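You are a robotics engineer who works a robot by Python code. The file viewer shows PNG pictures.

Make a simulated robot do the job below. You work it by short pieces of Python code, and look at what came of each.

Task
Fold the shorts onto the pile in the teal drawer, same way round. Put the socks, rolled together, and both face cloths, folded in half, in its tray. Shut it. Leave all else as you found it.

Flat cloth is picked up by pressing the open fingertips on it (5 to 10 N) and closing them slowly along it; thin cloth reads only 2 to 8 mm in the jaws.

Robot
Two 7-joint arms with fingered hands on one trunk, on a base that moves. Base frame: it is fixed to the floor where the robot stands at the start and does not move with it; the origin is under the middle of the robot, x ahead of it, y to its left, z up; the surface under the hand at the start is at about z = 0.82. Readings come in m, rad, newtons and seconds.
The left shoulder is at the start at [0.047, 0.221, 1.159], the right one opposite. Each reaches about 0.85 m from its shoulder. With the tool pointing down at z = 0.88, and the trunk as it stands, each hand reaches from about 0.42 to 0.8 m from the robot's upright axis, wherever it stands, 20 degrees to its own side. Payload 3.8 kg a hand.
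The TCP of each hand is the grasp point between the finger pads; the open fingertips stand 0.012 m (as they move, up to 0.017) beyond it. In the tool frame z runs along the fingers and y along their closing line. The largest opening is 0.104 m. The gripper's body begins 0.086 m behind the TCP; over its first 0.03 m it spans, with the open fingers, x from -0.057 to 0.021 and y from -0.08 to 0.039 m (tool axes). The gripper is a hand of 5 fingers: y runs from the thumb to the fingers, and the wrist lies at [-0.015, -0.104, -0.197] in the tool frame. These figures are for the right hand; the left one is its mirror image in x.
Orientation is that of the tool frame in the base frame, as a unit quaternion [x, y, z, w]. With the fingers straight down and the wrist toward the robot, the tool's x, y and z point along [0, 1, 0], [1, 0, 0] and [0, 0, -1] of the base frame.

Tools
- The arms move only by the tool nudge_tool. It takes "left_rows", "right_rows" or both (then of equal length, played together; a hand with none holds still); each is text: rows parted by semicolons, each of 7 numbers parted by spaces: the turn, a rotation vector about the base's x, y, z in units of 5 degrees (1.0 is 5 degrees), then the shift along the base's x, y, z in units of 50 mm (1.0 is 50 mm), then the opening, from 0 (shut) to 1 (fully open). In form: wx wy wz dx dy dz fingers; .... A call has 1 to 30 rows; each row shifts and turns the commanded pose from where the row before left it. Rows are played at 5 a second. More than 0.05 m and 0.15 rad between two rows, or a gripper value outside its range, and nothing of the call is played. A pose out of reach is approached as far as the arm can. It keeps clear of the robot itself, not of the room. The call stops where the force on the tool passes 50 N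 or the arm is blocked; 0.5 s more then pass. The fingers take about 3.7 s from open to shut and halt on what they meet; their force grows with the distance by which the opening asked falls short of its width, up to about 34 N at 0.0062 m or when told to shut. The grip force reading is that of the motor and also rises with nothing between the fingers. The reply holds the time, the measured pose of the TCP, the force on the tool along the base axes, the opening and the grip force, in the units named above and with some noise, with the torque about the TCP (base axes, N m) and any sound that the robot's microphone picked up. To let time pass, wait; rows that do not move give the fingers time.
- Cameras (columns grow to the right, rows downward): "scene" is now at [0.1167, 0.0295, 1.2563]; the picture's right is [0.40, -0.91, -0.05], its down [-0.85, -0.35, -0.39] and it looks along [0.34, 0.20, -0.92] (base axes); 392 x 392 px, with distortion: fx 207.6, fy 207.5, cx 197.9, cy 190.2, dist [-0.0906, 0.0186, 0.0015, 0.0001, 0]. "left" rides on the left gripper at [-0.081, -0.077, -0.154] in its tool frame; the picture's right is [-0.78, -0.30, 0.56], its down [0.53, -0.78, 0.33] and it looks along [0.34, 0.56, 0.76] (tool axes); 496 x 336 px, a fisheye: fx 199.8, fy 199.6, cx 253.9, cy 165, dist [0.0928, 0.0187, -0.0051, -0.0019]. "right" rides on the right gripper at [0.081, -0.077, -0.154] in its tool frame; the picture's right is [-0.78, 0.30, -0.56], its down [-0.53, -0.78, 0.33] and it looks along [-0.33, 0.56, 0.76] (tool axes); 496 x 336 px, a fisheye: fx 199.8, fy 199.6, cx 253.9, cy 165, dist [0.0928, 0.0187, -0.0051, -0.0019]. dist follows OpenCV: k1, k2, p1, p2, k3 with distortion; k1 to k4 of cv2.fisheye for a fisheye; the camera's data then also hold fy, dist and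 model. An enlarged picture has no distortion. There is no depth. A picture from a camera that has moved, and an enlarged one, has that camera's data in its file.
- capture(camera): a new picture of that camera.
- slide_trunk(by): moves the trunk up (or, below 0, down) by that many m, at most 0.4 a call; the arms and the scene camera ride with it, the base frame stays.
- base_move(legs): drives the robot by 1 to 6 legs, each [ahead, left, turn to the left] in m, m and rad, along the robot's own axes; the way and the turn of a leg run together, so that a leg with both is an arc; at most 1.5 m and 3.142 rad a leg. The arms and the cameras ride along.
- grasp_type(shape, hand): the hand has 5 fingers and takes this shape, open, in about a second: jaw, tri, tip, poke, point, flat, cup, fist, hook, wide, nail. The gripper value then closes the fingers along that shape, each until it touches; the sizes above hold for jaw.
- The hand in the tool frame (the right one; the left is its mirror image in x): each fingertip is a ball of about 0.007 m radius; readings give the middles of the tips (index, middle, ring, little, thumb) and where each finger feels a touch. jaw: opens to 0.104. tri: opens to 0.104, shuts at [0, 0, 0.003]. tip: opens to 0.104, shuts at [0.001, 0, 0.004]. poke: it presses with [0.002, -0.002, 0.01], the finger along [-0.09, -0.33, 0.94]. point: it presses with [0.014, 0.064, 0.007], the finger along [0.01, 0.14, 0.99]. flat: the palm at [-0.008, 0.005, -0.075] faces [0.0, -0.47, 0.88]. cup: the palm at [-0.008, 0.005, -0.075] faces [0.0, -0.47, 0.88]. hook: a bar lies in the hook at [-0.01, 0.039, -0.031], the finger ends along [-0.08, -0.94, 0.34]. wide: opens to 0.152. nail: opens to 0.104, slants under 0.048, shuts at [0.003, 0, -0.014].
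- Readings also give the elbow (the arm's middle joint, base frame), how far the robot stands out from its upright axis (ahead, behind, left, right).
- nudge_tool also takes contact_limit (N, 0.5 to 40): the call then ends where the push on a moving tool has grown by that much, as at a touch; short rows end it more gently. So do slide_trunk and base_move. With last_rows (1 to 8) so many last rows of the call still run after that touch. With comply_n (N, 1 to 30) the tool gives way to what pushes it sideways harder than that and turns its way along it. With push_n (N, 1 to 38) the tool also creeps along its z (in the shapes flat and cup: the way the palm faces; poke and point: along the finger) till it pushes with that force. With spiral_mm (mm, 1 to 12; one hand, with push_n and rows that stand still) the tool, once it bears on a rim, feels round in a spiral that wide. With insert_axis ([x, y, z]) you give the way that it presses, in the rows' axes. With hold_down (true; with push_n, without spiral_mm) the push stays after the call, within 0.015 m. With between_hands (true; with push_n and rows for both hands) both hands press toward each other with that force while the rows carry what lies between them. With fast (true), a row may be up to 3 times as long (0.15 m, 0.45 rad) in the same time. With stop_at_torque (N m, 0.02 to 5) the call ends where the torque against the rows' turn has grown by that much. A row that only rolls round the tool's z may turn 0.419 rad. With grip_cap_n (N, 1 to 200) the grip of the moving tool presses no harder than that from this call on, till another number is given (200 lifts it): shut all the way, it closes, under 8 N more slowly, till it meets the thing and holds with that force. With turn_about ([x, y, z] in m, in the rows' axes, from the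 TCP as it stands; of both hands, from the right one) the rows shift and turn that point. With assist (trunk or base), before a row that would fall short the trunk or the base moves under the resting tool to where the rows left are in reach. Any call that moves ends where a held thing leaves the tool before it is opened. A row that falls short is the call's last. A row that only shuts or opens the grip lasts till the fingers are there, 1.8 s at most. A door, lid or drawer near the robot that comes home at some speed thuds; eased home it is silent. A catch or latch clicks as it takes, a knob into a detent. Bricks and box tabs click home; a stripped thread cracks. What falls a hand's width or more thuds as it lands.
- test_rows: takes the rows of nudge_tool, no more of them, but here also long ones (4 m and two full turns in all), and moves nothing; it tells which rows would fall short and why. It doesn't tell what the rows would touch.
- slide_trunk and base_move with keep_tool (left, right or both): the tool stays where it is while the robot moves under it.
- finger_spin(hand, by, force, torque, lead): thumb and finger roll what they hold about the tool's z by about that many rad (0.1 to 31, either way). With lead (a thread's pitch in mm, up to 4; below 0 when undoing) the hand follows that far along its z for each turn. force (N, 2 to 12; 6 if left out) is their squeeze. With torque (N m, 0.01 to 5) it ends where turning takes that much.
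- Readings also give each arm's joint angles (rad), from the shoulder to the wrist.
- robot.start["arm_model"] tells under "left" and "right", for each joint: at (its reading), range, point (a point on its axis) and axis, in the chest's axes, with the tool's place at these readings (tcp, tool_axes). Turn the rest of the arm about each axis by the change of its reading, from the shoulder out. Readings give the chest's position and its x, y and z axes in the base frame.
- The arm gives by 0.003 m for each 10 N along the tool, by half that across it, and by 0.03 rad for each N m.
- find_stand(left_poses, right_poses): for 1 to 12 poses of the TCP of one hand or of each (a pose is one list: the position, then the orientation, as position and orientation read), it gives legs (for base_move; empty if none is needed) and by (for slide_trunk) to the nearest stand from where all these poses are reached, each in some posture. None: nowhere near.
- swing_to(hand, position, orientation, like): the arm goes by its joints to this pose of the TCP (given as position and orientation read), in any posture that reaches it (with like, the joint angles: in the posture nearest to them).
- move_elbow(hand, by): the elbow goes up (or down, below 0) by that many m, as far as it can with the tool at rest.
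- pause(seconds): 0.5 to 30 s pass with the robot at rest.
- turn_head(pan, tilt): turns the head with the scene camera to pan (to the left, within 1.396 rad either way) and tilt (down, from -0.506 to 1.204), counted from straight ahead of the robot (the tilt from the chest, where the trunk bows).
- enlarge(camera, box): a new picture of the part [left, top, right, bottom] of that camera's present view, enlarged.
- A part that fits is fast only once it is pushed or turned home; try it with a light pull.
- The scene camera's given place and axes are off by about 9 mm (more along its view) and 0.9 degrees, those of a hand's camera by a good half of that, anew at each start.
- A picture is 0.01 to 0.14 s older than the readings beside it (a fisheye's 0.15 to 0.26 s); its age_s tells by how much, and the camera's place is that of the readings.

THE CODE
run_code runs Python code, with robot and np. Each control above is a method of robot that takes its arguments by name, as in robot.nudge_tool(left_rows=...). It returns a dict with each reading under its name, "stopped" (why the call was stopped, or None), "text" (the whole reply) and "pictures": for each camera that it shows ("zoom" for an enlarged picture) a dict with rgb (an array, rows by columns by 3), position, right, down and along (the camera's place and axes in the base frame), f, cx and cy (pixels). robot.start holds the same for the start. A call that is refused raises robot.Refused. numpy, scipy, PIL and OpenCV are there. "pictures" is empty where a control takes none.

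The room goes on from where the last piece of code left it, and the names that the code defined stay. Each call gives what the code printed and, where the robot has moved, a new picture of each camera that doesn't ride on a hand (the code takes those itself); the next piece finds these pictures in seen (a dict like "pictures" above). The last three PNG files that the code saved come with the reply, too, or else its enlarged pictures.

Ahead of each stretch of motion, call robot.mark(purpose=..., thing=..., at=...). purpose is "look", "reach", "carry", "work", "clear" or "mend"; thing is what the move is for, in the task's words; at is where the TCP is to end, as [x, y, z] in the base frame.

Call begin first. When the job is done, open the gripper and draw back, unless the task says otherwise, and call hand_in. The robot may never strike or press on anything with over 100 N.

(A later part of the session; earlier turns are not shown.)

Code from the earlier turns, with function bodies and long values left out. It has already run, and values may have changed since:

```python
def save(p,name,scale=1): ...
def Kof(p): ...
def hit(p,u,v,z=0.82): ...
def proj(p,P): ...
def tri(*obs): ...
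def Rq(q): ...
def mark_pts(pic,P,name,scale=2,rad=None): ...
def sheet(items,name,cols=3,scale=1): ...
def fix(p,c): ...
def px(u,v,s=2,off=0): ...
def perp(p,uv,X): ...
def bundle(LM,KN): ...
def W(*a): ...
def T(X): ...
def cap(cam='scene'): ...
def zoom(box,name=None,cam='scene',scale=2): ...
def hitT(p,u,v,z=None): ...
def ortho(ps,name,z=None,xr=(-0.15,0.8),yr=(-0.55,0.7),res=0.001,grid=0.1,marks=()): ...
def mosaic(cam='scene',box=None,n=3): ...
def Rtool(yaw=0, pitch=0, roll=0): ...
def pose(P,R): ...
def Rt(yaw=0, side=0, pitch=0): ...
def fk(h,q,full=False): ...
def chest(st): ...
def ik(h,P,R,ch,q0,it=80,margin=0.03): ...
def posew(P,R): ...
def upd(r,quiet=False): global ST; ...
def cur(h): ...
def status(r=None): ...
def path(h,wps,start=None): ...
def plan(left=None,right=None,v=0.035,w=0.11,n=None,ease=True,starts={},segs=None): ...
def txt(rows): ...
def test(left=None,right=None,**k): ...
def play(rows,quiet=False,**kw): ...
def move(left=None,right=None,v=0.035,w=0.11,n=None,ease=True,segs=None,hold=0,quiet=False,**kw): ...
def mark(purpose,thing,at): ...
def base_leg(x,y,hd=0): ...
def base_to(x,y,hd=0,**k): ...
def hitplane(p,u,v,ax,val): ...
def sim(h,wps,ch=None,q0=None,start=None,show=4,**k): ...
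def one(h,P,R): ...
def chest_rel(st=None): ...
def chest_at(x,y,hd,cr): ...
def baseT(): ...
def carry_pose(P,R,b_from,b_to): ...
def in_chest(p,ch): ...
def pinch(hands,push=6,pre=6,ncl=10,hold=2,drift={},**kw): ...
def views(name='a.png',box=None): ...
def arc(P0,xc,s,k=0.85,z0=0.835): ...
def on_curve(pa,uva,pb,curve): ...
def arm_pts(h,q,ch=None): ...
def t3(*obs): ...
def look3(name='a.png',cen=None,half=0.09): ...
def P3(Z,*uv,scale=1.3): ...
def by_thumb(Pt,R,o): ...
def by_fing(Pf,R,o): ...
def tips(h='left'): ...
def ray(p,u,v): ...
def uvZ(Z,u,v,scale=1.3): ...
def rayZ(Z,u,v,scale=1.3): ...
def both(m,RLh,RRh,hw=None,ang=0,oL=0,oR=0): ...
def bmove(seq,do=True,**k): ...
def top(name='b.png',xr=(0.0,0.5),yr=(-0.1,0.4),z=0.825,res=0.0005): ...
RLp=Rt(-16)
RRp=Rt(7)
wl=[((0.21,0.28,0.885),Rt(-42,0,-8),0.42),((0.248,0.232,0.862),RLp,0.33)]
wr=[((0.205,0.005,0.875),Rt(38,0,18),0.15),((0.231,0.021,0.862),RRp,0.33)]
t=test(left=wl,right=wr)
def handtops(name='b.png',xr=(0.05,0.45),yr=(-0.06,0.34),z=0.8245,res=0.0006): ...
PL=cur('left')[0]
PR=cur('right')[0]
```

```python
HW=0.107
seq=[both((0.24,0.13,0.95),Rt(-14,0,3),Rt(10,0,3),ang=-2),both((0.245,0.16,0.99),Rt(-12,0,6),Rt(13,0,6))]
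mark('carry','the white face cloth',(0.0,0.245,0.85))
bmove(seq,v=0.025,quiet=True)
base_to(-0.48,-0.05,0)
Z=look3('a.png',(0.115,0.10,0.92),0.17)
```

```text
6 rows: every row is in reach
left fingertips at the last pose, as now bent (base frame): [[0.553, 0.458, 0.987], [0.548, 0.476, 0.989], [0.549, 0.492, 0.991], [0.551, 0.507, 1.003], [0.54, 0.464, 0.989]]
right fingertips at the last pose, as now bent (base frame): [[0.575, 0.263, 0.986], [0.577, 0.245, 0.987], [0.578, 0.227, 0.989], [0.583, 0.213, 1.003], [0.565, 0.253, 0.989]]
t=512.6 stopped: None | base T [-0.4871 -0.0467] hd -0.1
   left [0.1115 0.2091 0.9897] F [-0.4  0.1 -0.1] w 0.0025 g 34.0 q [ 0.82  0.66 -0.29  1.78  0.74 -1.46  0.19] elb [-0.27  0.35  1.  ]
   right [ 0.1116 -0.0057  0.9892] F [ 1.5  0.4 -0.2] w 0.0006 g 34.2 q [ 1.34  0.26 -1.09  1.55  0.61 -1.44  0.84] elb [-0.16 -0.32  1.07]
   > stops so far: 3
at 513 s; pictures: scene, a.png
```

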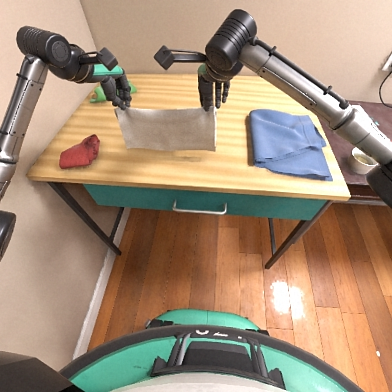

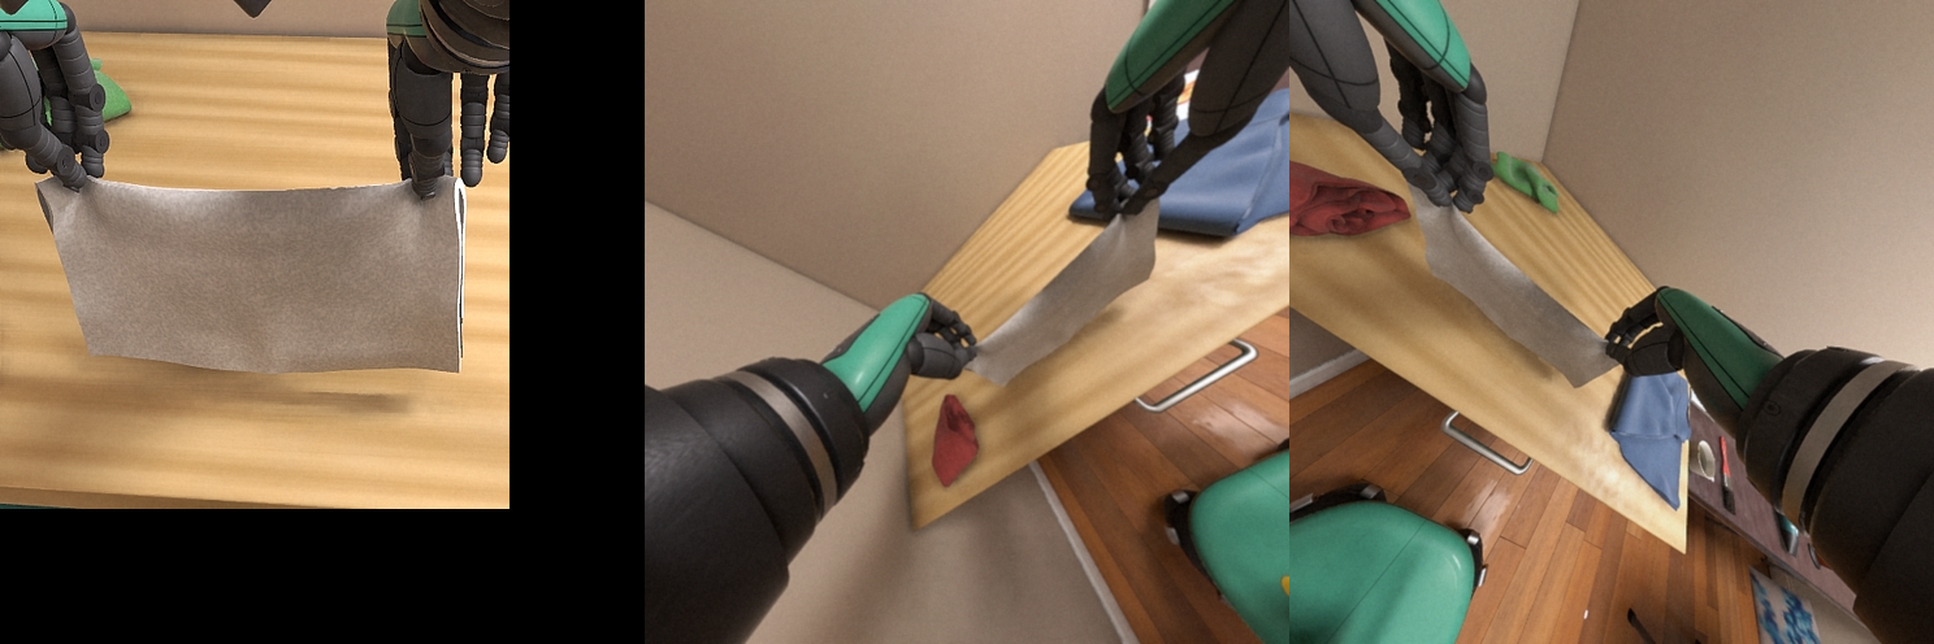

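```python
seq=[both((0.165,0.135,0.985),Rt(-12,0,8),Rt(13,0,8)),both((0.15,0.14,0.945),Rt(-12,0,12),Rt(14,0,12)),both((0.085,0.14,0.882),Rt(-12,0,22),Rt(16,0,22)),both((0.008,0.14,0.846),Rt(-12,0,30),Rt(18,0,30))]
sim('left',[s[0] for s in seq],show=5,v=0.02)
bmove(seq,v=0.02)
Z=look3('a.png',(0.07,0.14,0.835),0.17)
```

```text
0 [0.1115 0.2091 0.9897] e 0.000 [ 0.82  0.66 -0.29  1.78  0.74 -1.46  0.19] elb [-0.27  0.35  1.  ]
5 [0.1592 0.2457 0.9666] e 0.000 [ 0.83  0.65 -0.27  1.57  0.76 -1.27  0.04] elb [-0.26  0.34  1.  ]
10 [0.0969 0.247  0.8902] e 0.000 [ 0.3   0.73 -0.09  1.89  0.7  -0.91  0.1 ] elb [-0.37  0.37  0.95]
15 [0.0156 0.247  0.8483] e 0.000 [-0.22  0.69  0.14  2.12  0.64 -0.57  0.07] elb [-0.49  0.36  0.94]
16 [0.008 0.247 0.846] e 0.000 [-0.26  0.68  0.15  2.14  0.63 -0.54  0.07] elb [-0.5   0.36  0.94]
16 rows: every row is in reach
left fingertips at the last pose, as now bent (base frame): [[0.319, 0.41, 0.848], [0.315, 0.428, 0.847], [0.315, 0.445, 0.848], [0.312, 0.46, 0.86], [0.307, 0.416, 0.845]]
right fingertips at the last pose, as now bent (base frame): [[0.341, 0.217, 0.848], [0.345, 0.199, 0.847], [0.346, 0.181, 0.846], [0.348, 0.165, 0.859], [0.332, 0.206, 0.845]]
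t=518.4 stopped: None | base T [-0.487  -0.0466] hd -0.1
   left [0.007  0.2468 0.8465] F [-0.1  0.2 -0.6] w 0.0022 g 34.0 q [-0.26  0.67  0.16  2.14  0.66 -0.55  0.04] elb [-0.5   0.36  0.94]
   right [0.007  0.0323 0.8466] F [1.3 0.7 0.3] w 0.0006 g 34.0 q [ 0.89  0.42 -1.39  1.92 -0.27 -1.17  1.3 ] elb [-0.24 -0.36  0.96]
   > left joints allow a turn about the tool's z of: [0.349, -0.698]
   > right joints allow a turn about the tool's z of: [1.571, -1.571]
   > stops so far: 3
at 518 s; pictures: scene, a.png
```

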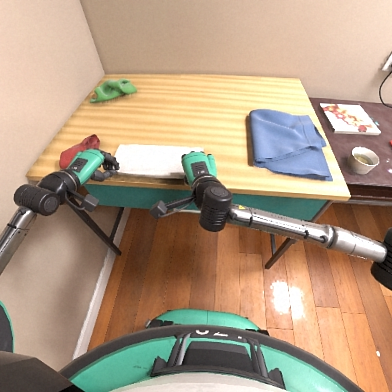

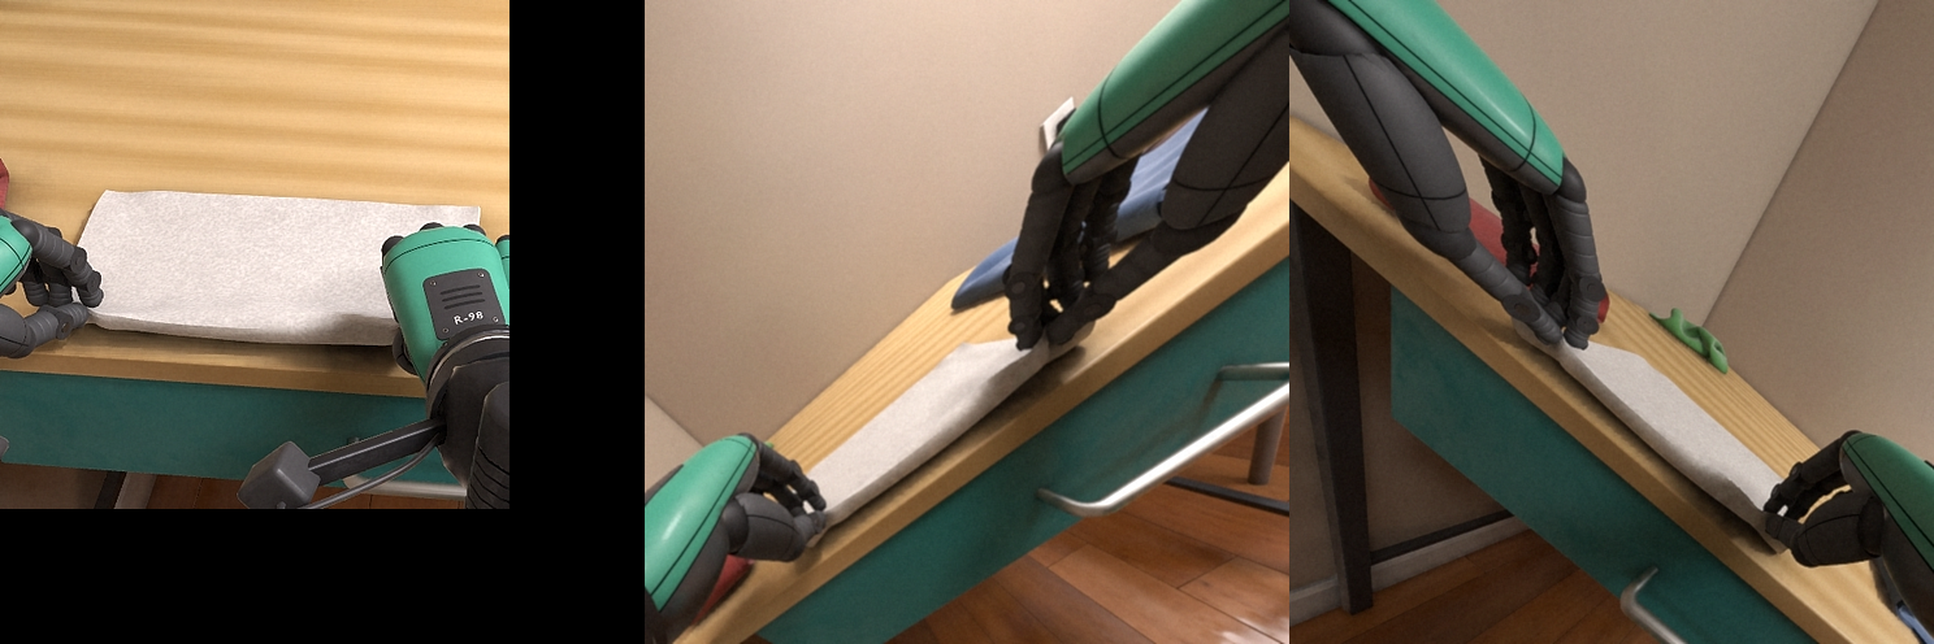

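```python
RLh,RRh=Rt(-12,0,30),Rt(18,0,30)
seq=[both((0.0,0.14,0.843),RLh,RRh),both((-0.003,0.14,0.846),RLh,RRh,oL=0.25,oR=0.25),both((-0.005,0.14,0.885),Rt(-8,0,22),Rt(18,0,22),oL=0.4,oR=0.4)]
seq.append((((0.10,0.25,0.98),Rt(5,0,12),0.45),((0.06,-0.08,0.99),Rt(35,0,15),0.45)))
mark('clear','the white face cloth',(0.10,0.25,0.98))
bmove(seq,segs=[1.5,4,3,5])
top('c.png',xr=(-0.08,0.22),yr=(-0.06,0.46),z=0.83)
mark('reach','the green face cloth',(0.29,0.33,0.98))
base_to(-0.30,0.03,0)
Z=look3('a.png',(0.5,0.43,0.84),0.13)
```

```text
15 rows: every row is in reach
left fingertips at the last pose, as now bent (base frame): [[0.415, 0.427, 0.978], [0.404, 0.443, 0.979], [0.399, 0.459, 0.981], [0.395, 0.473, 0.993], [0.399, 0.429, 0.978]]
right fingertips at the last pose, as now bent (base frame): [[0.403, 0.113, 0.988], [0.412, 0.097, 0.988], [0.418, 0.08, 0.989], [0.427, 0.068, 1.002], [0.396, 0.1, 0.989]]
t=522.2 stopped: None | base T [-0.4871 -0.0466] hd -0.1
   left [0.1003 0.2491 0.9803] F [-0.5  0.5 -0.2] w 0.0462 g 0.0 q [ 0.63  0.65 -0.16  1.93  0.47 -1.45  0.41] elb [-0.3   0.35  0.97]
   right [ 0.0608 -0.0802  0.9902] F [1.3 0.7 0. ] w 0.0454 g 0.0 q [ 1.24  0.75 -1.07  1.96  0.89 -1.04  0.54] elb [-0.23 -0.45  1.07]
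   > left joints allow a turn about the tool's z of: [3.316, -3.316]
   > right joints allow a turn about the tool's z of: [2.443, -3.316]
   > stops so far: 3
t=524.5 stopped: None | base T [-0.2939  0.027 ] hd -0.3
   left [0.2868 0.3238 0.981 ] F [-0.1  0.2 -0.2] w 0.0462 g 0.0 q [ 0.63  0.65 -0.16  1.93  0.47 -1.45  0.41] elb [-0.11  0.42  0.97]
   right [ 0.2466 -0.0051  0.9905] F [0.6 0.2 0.1] w 0.0454 g 0.0 q [ 1.24  0.75 -1.07  1.96  0.88 -1.04  0.55] elb [-0.04 -0.37  1.07]
   > stops so far: 3
at 524 s; pictures: scene, c.png, a.png
```

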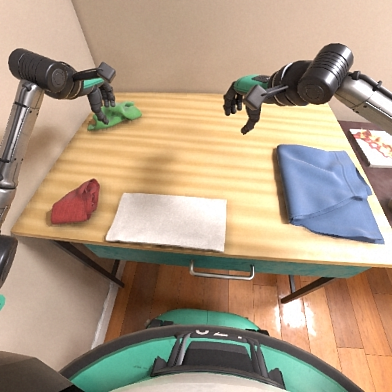

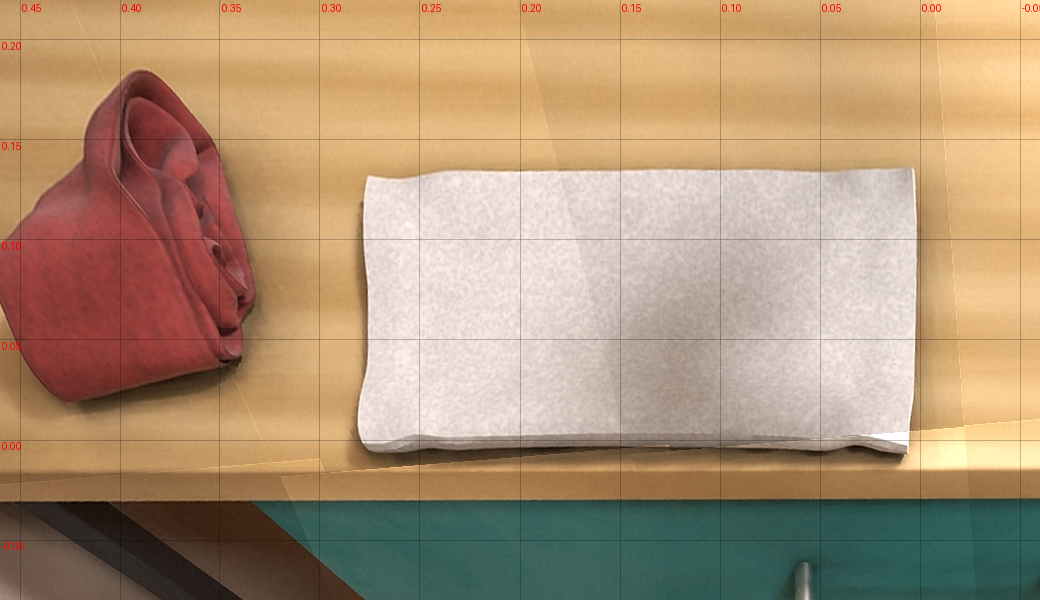

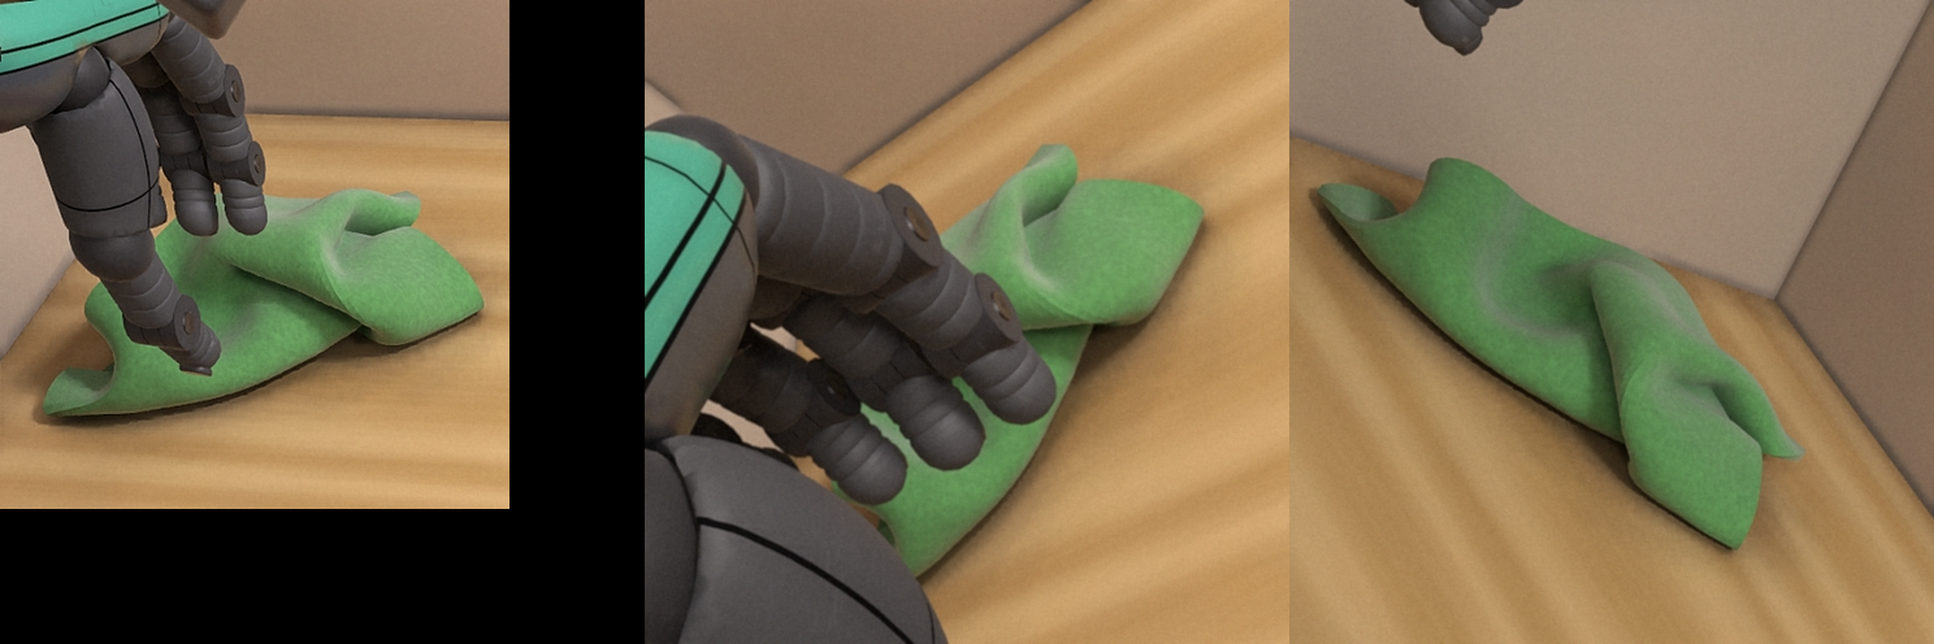

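```python
print('tipR',P3(Z,(483,305),(1203,208),(1737,547)),'far tip',P3(Z,(408,193),(1050,145),(1803,452)),'near-left',P3(Z,(46,411),(1317,190)),'ridge',P3(Z,(322,262),(1005,255),(1635,380)))
Za=look3('a.png',(0.52,0.36,0.835),0.06)
Zb=look3('b.png',(0.42,0.49,0.835),0.06)
```

```text
tipR (array([0.4838, 0.3198, 0.8385]), [0.0027, 0.0056, 0.0042]) far tip (array([0.5429, 0.3673, 0.8588]), [0.0019, 0.0051, 0.0038]) near-left (array([0.3782, 0.486 , 0.8444]), [0.001, 0.001]) ridge (array([0.4625, 0.3815, 0.8726]), [0.0036, 0.0165, 0.0142])
at 524 s; pictures: a.png, b.png
```

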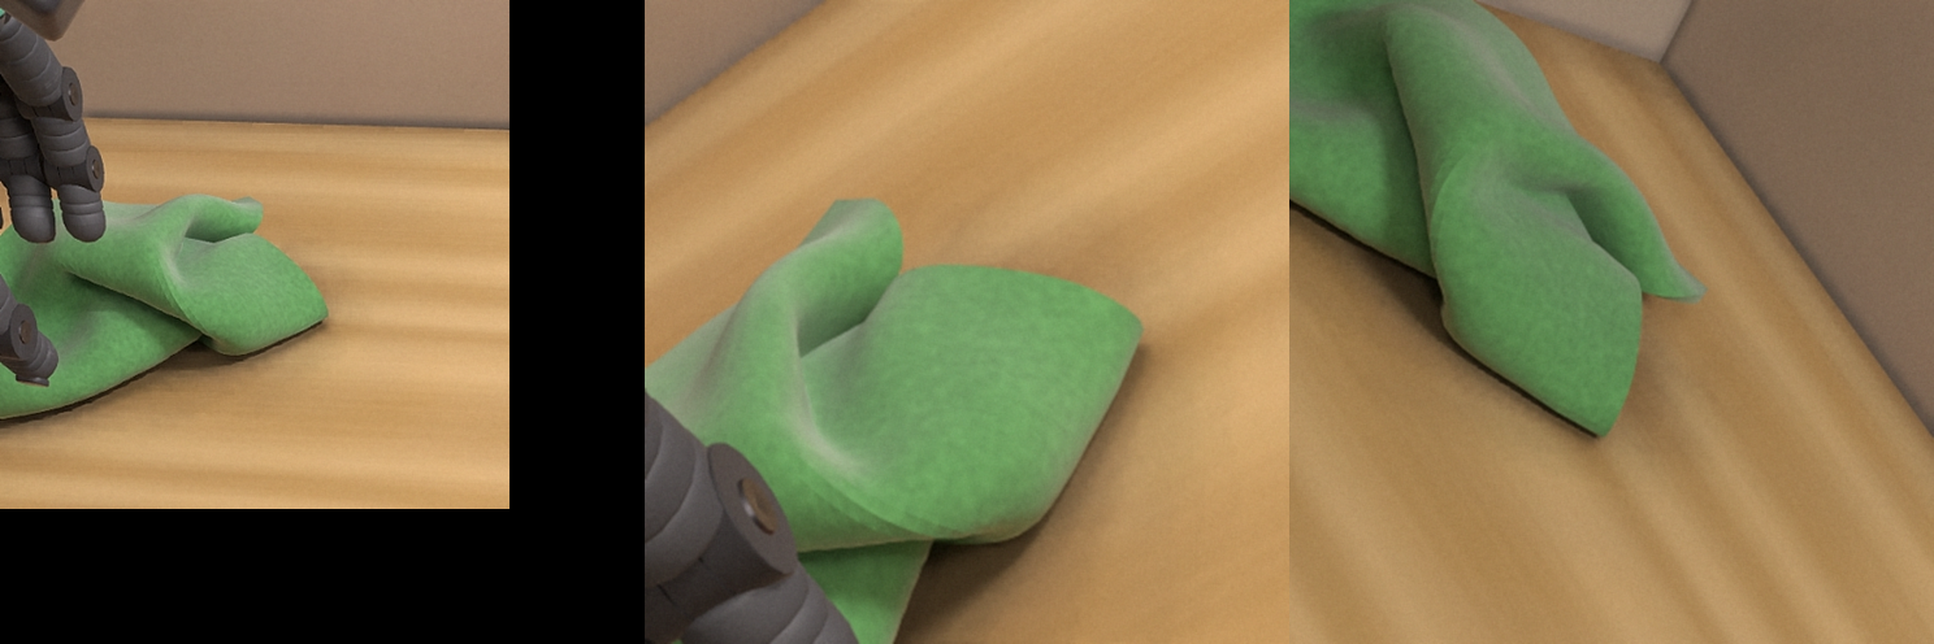

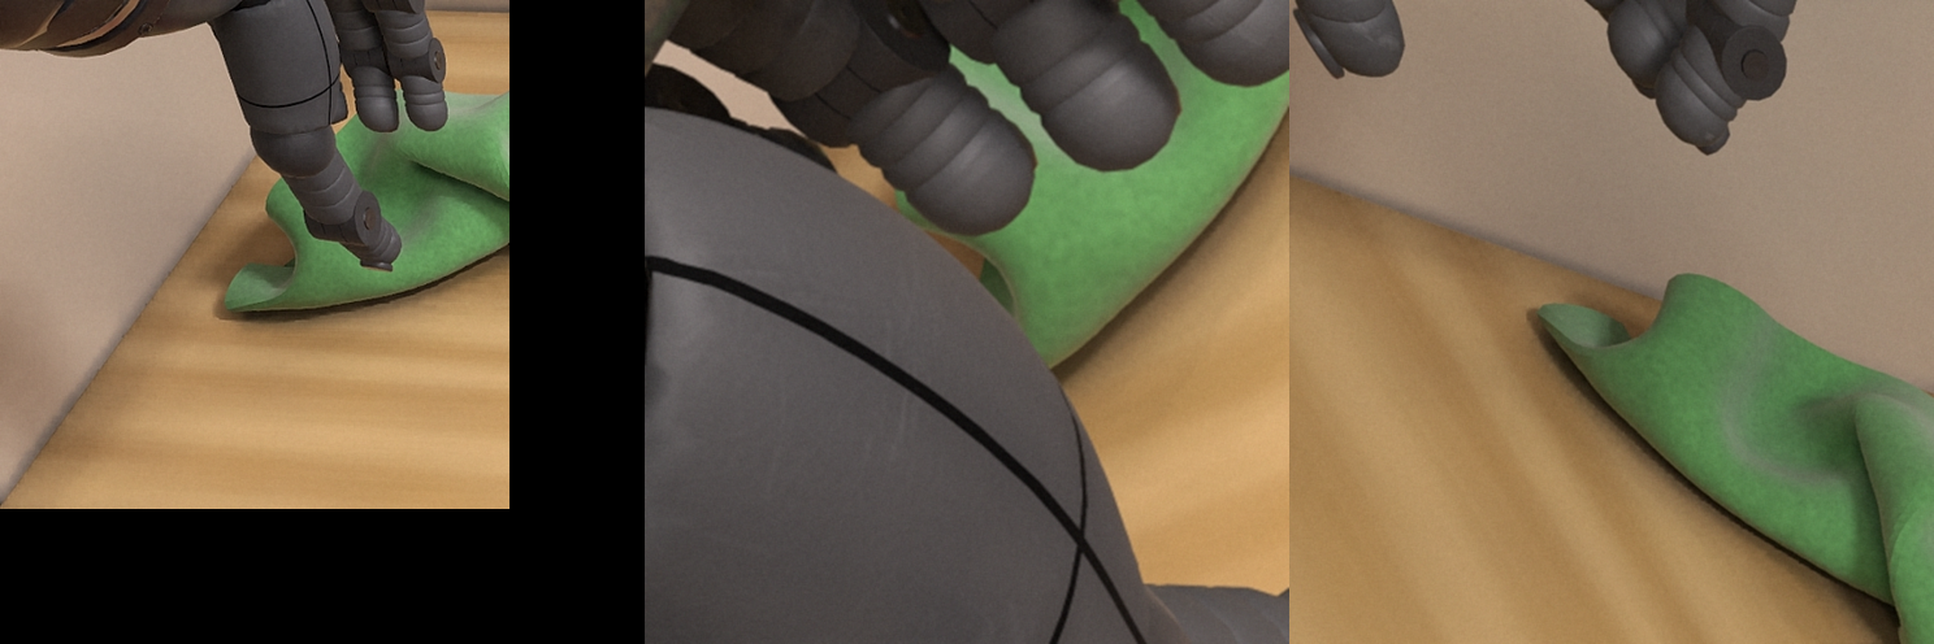

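```python
LD=Rt(0,0,14)
wl=[((0.42,0.345,0.94),LD,0.2),((0.492,0.348,0.862),LD,0)]
wr=[((0.23,-0.08,0.99),Rt(30,0,13),0.45),((0.22,-0.15,0.97),Rt(25,0,10),0.45)]
t=test(left=wl+[((0.492,0.348,0.836),LD,0),((0.32,0.07,0.836),Rt(-10,0,10),0)])
if 'every row' in t['text']:
    mark('reach','the green face cloth',(0.492,0.348,0.836))
    move(left=wl,right=wr,quiet=True)
    r=move(left=[((0.492,0.348,0.826),LD,0)],n=9,ease=False,contact_limit=2.5)
    z=cur('left')[0][2]-0.001
    if r['stopped']:
        mark('carry','the green face cloth',(0.31,0.06,z))
        move(left=[((0.44,0.29,z),LD,0),((0.34,0.16,z),Rt(-5,0,12),0),((0.31,0.06,z),Rt(-10,0,10),0)],v=0.022)
Z=look3('a.png',(0.36,0.16,0.84),0.16)
```

```text
22 rows: left hand would fall short: row 10 (row 10: the arm is stretched; short by 0.012 m and 0.0 rad; another posture of the arm reaches the last pose; with assist the robot looks for a place from which the rows are in reach)
left fingertips at the last pose, as now bent (base frame): [[0.67, 0.271, 0.837], [0.671, 0.288, 0.837], [0.672, 0.305, 0.841], [0.673, 0.319, 0.853], [0.61, 0.28, 0.827]]
at 524 s; pictures: scene, a.png
```

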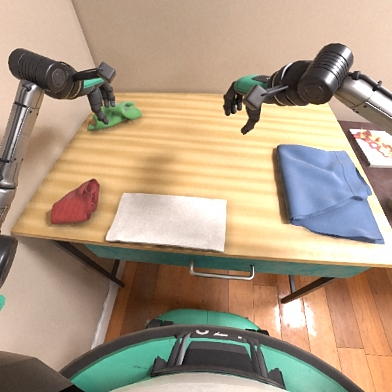

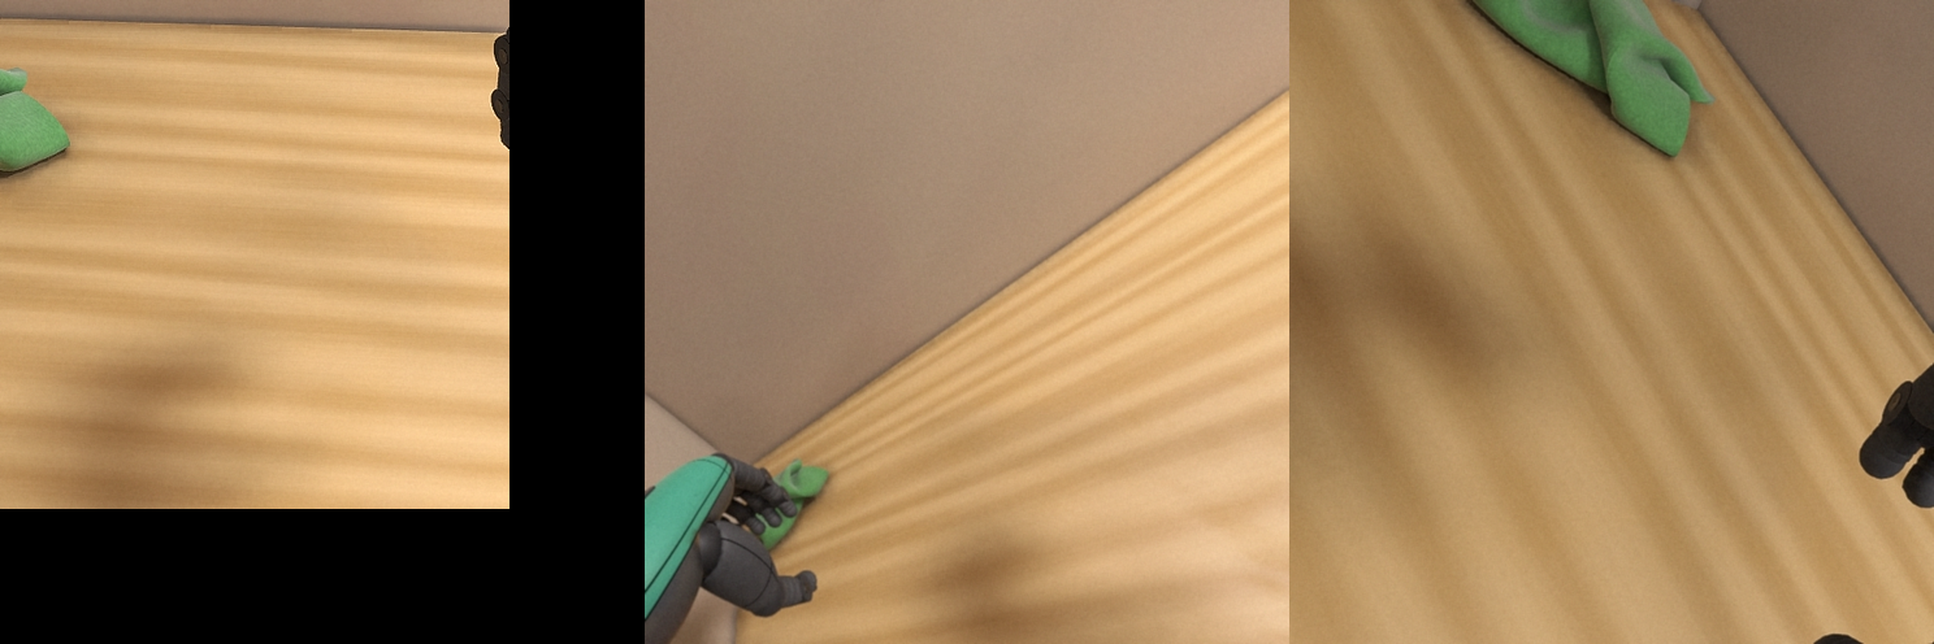

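```python
LD=Rt(5,0,29)
wl=[((0.42,0.345,0.94),Rt(5,0,24),0.2),((0.49,0.348,0.862),LD,0)]
t=test(left=wl+[((0.49,0.348,0.828),LD,0),((0.32,0.07,0.836),Rt(-10,0,10),0)])
if 'every row' in t['text']:
    mark('reach','the green face cloth',(0.49,0.348,0.836))
    move(left=wl,right=wr,quiet=True)
    r=move(left=[((0.49,0.348,0.826),LD,0)],n=9,ease=False,contact_limit=2.5)
    z=cur('left')[0][2]-0.0015
    if r['stopped']:
        mark('carry','the green face cloth',(0.31,0.06,z))
        move(left=[((0.44,0.29,z),LD,0),((0.345,0.165,z),Rt(-3,0,27),0),((0.31,0.06,z),Rt(-8,0,25),0)],v=0.022)
Z=look3('a.png',(0.36,0.16,0.84),0.16)
```

```text
22 rows: every row is in reach
left fingertips at the last pose, as now bent (base frame): [[0.67, 0.271, 0.837], [0.671, 0.288, 0.837], [0.672, 0.305, 0.841], [0.673, 0.319, 0.853], [0.61, 0.28, 0.827]]
t=528.3 stopped: stopped in row 5 (left hand): the force on the tool changed by as much as was asked; the commanded pose now lies on the row's line, as far along as the tool got | base T [-0.2937  0.0271] hd -0.3
   left [0.4911 0.3477 0.8488] F [-0.2  0.4  1.6] w 0.0000 g 33.4 q [ 0.97  0.33 -0.34  0.8   0.29 -0.44  0.2 ] elb [-0.02  0.33  0.99]
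   right [ 0.2209 -0.1494  0.9691] F [1.3 0.6 0.3] w 0.0454 g 0.1 q [ 1.11  1.16 -0.96  2.12  1.03 -1.    0.52] elb [-0.13 -0.45  1.1 ]
   > left joints allow a turn about the tool's z of: [0.175, -1.047]
   > stops so far: 3
   > stopped in row 5 (left hand): the force on the tool changed by as much as was asked; the commanded pose now lies on the row's line, as far along as the tool got
t=532.3 stopped: None | base T [-0.2936  0.0271] hd -0.3
   left [0.3095 0.0608 0.8466] F [-0.2  0.3 -0.1] w 0.0000 g 3.0 q [ 0.52  0.22 -0.64  1.72 -0.19 -0.98  0.66] elb [-0.12  0.29  0.9 ]
   right [ 0.2211 -0.1493  0.9691] F [1.1 0.4 0.1] w 0.0454 g 0.1 q [ 1.11  1.16 -0.96  2.12  1.03 -1.    0.52] elb [-0.13 -0.45  1.1 ]
   > left joints allow a turn about the tool's z of: [3.665, -0.873]
   > stops so far: 3
at 532 s; pictures: scene, a.png
```

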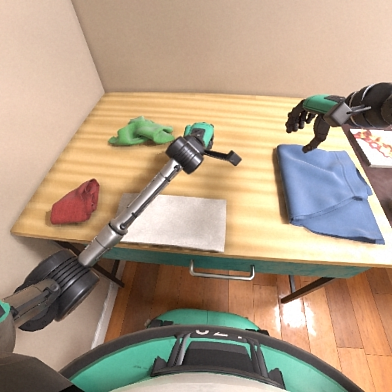

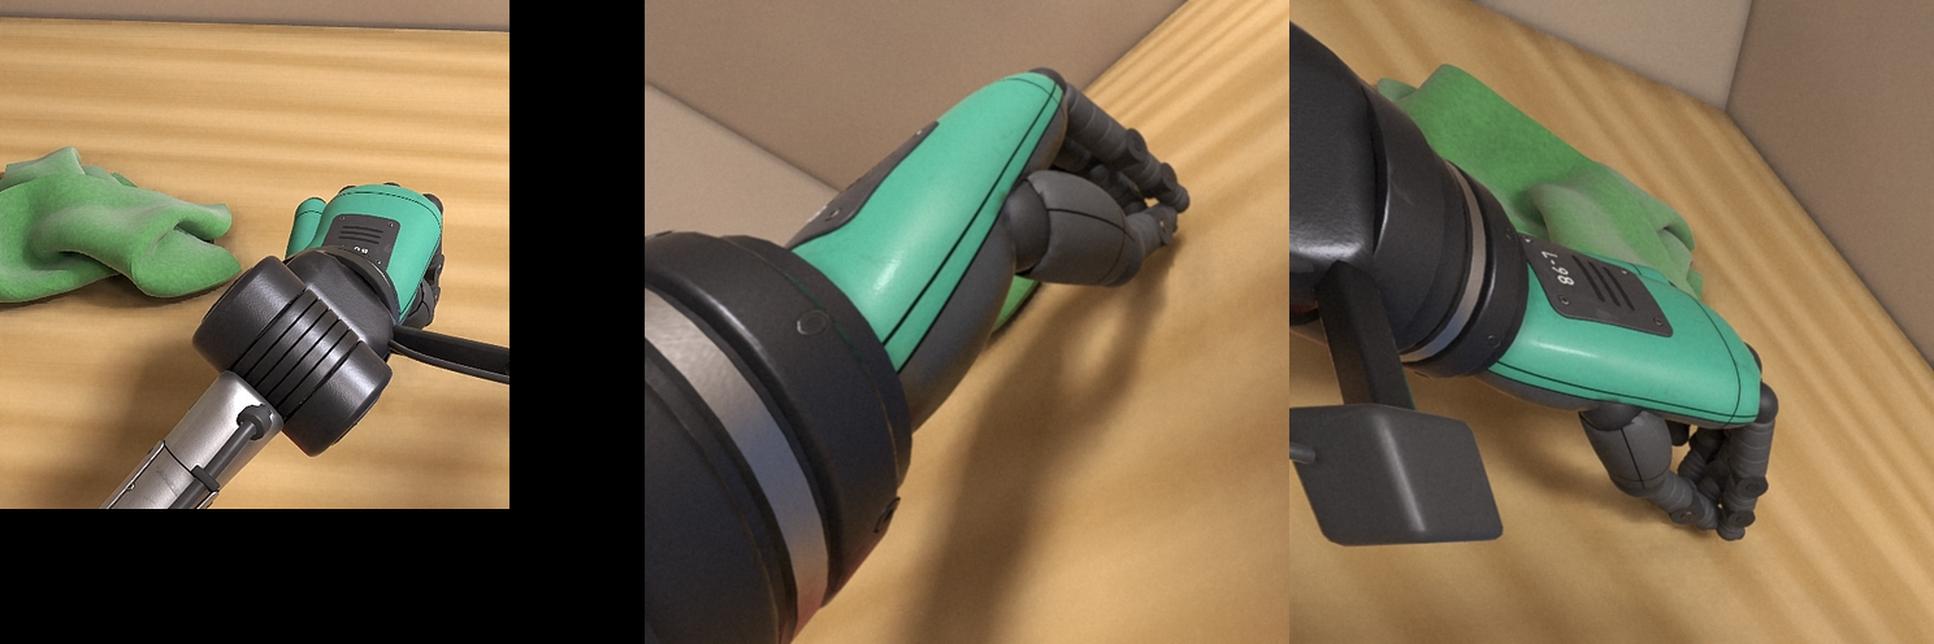

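```python
wl=[((0.29,0.12,0.93),Rt(-5,0,20),0.2),((0.265,0.35,0.93),Rt(0,0,15),0.5)]
wr=[((0.24,-0.09,0.97),Rt(28,0,13),0.45),((0.30,0.09,0.93),Rt(35,0,18),0.5)]
t=test(left=wl,right=wr,segs=[4,7])
if 'every row' in t['text']:
    mark('reach','the green face cloth',(0.31,0.37,0.84))
    move(left=wl,right=wr,segs=[4,7])
Z=look3('a.png',(0.38,0.28,0.84),0.14)
top(xr=(0.2,0.6),yr=(0.05,0.5),z=0.84)
```

```text
13 rows: every row is in reach
left fingertips at the last pose, as now bent (base frame): [[0.56, 0.543, 0.927], [0.555, 0.562, 0.927], [0.554, 0.578, 0.931], [0.551, 0.592, 0.944], [0.551, 0.551, 0.929]]
right fingertips at the last pose, as now bent (base frame): [[0.635, 0.32, 0.936], [0.647, 0.307, 0.936], [0.657, 0.294, 0.94], [0.665, 0.282, 0.952], [0.596, 0.277, 0.918]]
t=535.5 stopped: None | base T [-0.2937  0.0271] hd -0.3
   left [0.2652 0.35   0.9305] F [-0.4  0.3  0.2] w 0.0501 g 0.1 q [ 0.35  0.7  -0.    1.99  0.56 -1.23  0.28] elb [-0.17  0.44  0.95]
   right [0.3    0.0895 0.9301] F [1.1 0.5 0.2] w 0.0504 g 0.2 q [ 1.18  0.4  -1.14  1.62  0.63 -0.92  0.57] elb [-0.   -0.28  1.03]
   > left joints allow a turn about the tool's z of: [3.316, -3.665]
   > right joints allow a turn about the tool's z of: [2.269, -1.745]
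   > stops so far: 3
at 536 s; pictures: scene, a.png, b.png
```

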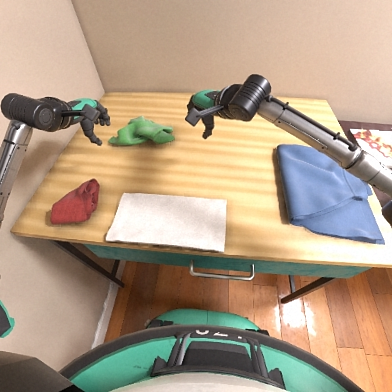

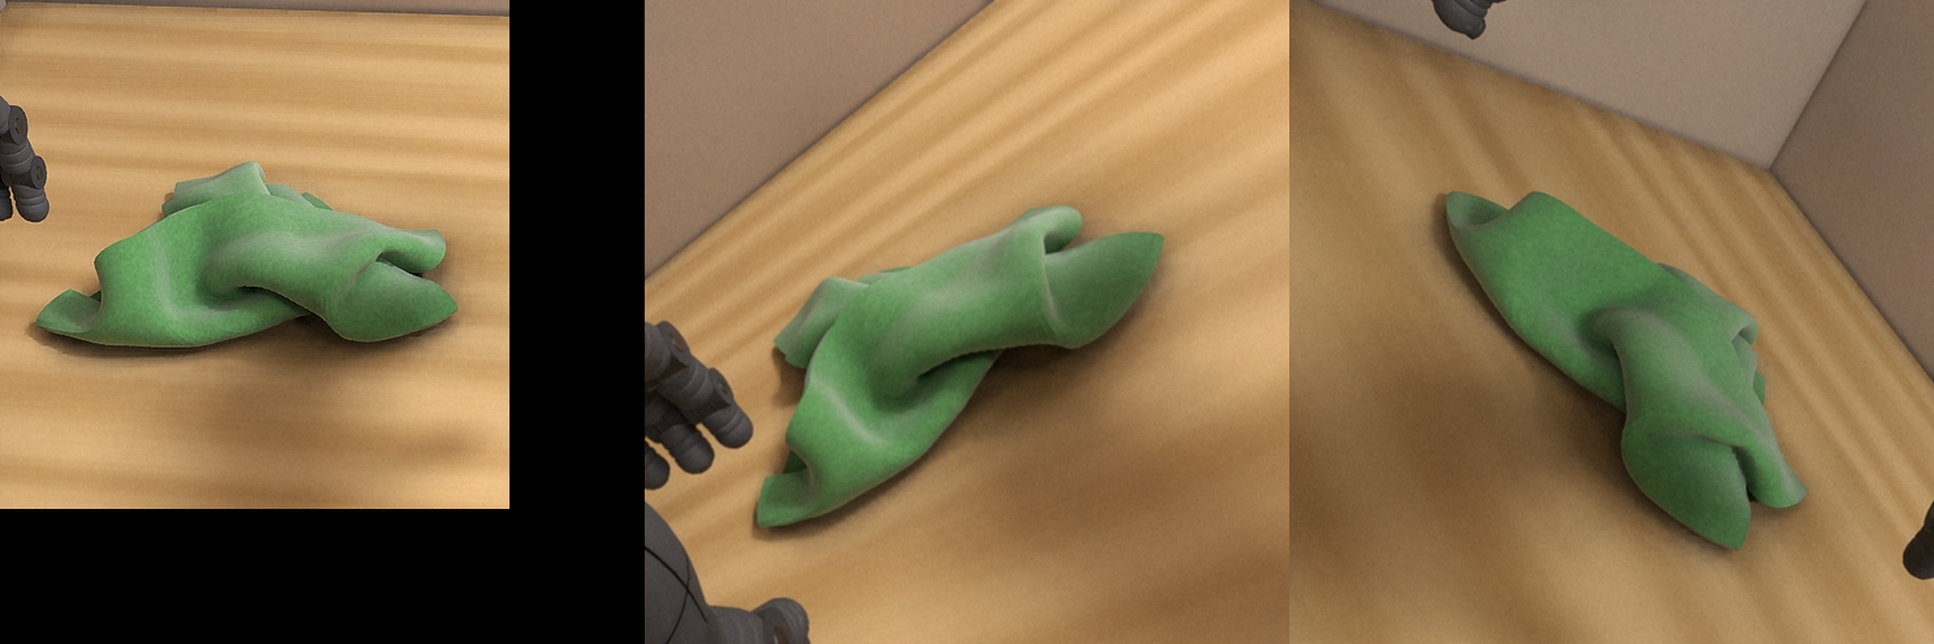

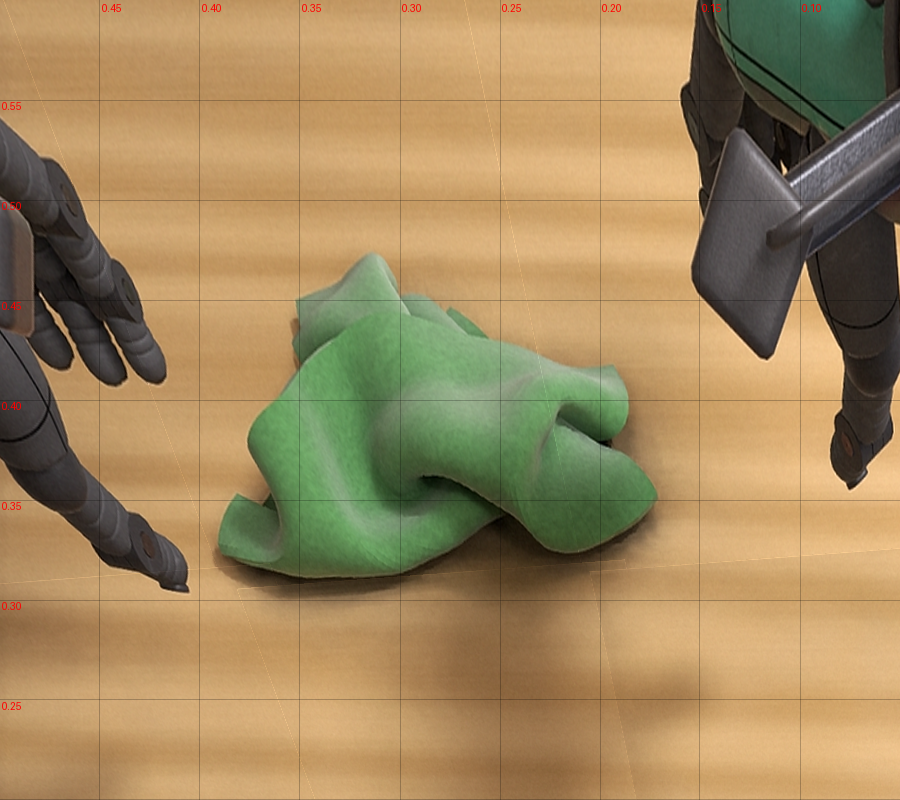

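```python
print('L tip',P3(Z,(36,322),(758,526),(1447,200)))
print('L tip2',P3(Z,(70,289),(765,477)))
print('R tip',P3(Z,(457,309),(1162,235),(1737,548)))
print('R lobe near',P3(Z,(345,338),(1070,345)))
Za=look3('a.png',(0.335,0.37,0.835),0.05)
Zb=look3('b.png',(0.35,0.19,0.835),0.05)
```

```text
L tip (array([0.329 , 0.3936, 0.8369]), [0.0009, 0.0042, 0.0044])
L tip2 (array([0.3681, 0.3904, 0.8281]), [0.0009, 0.0009])
R tip (array([0.3549, 0.1751, 0.8389]), [0.003, 0.0031, 0.0035])
R lobe near (array([0.3372, 0.2289, 0.8315]), [0.0014, 0.0014])
at 536 s; pictures: a.png, b.png
```

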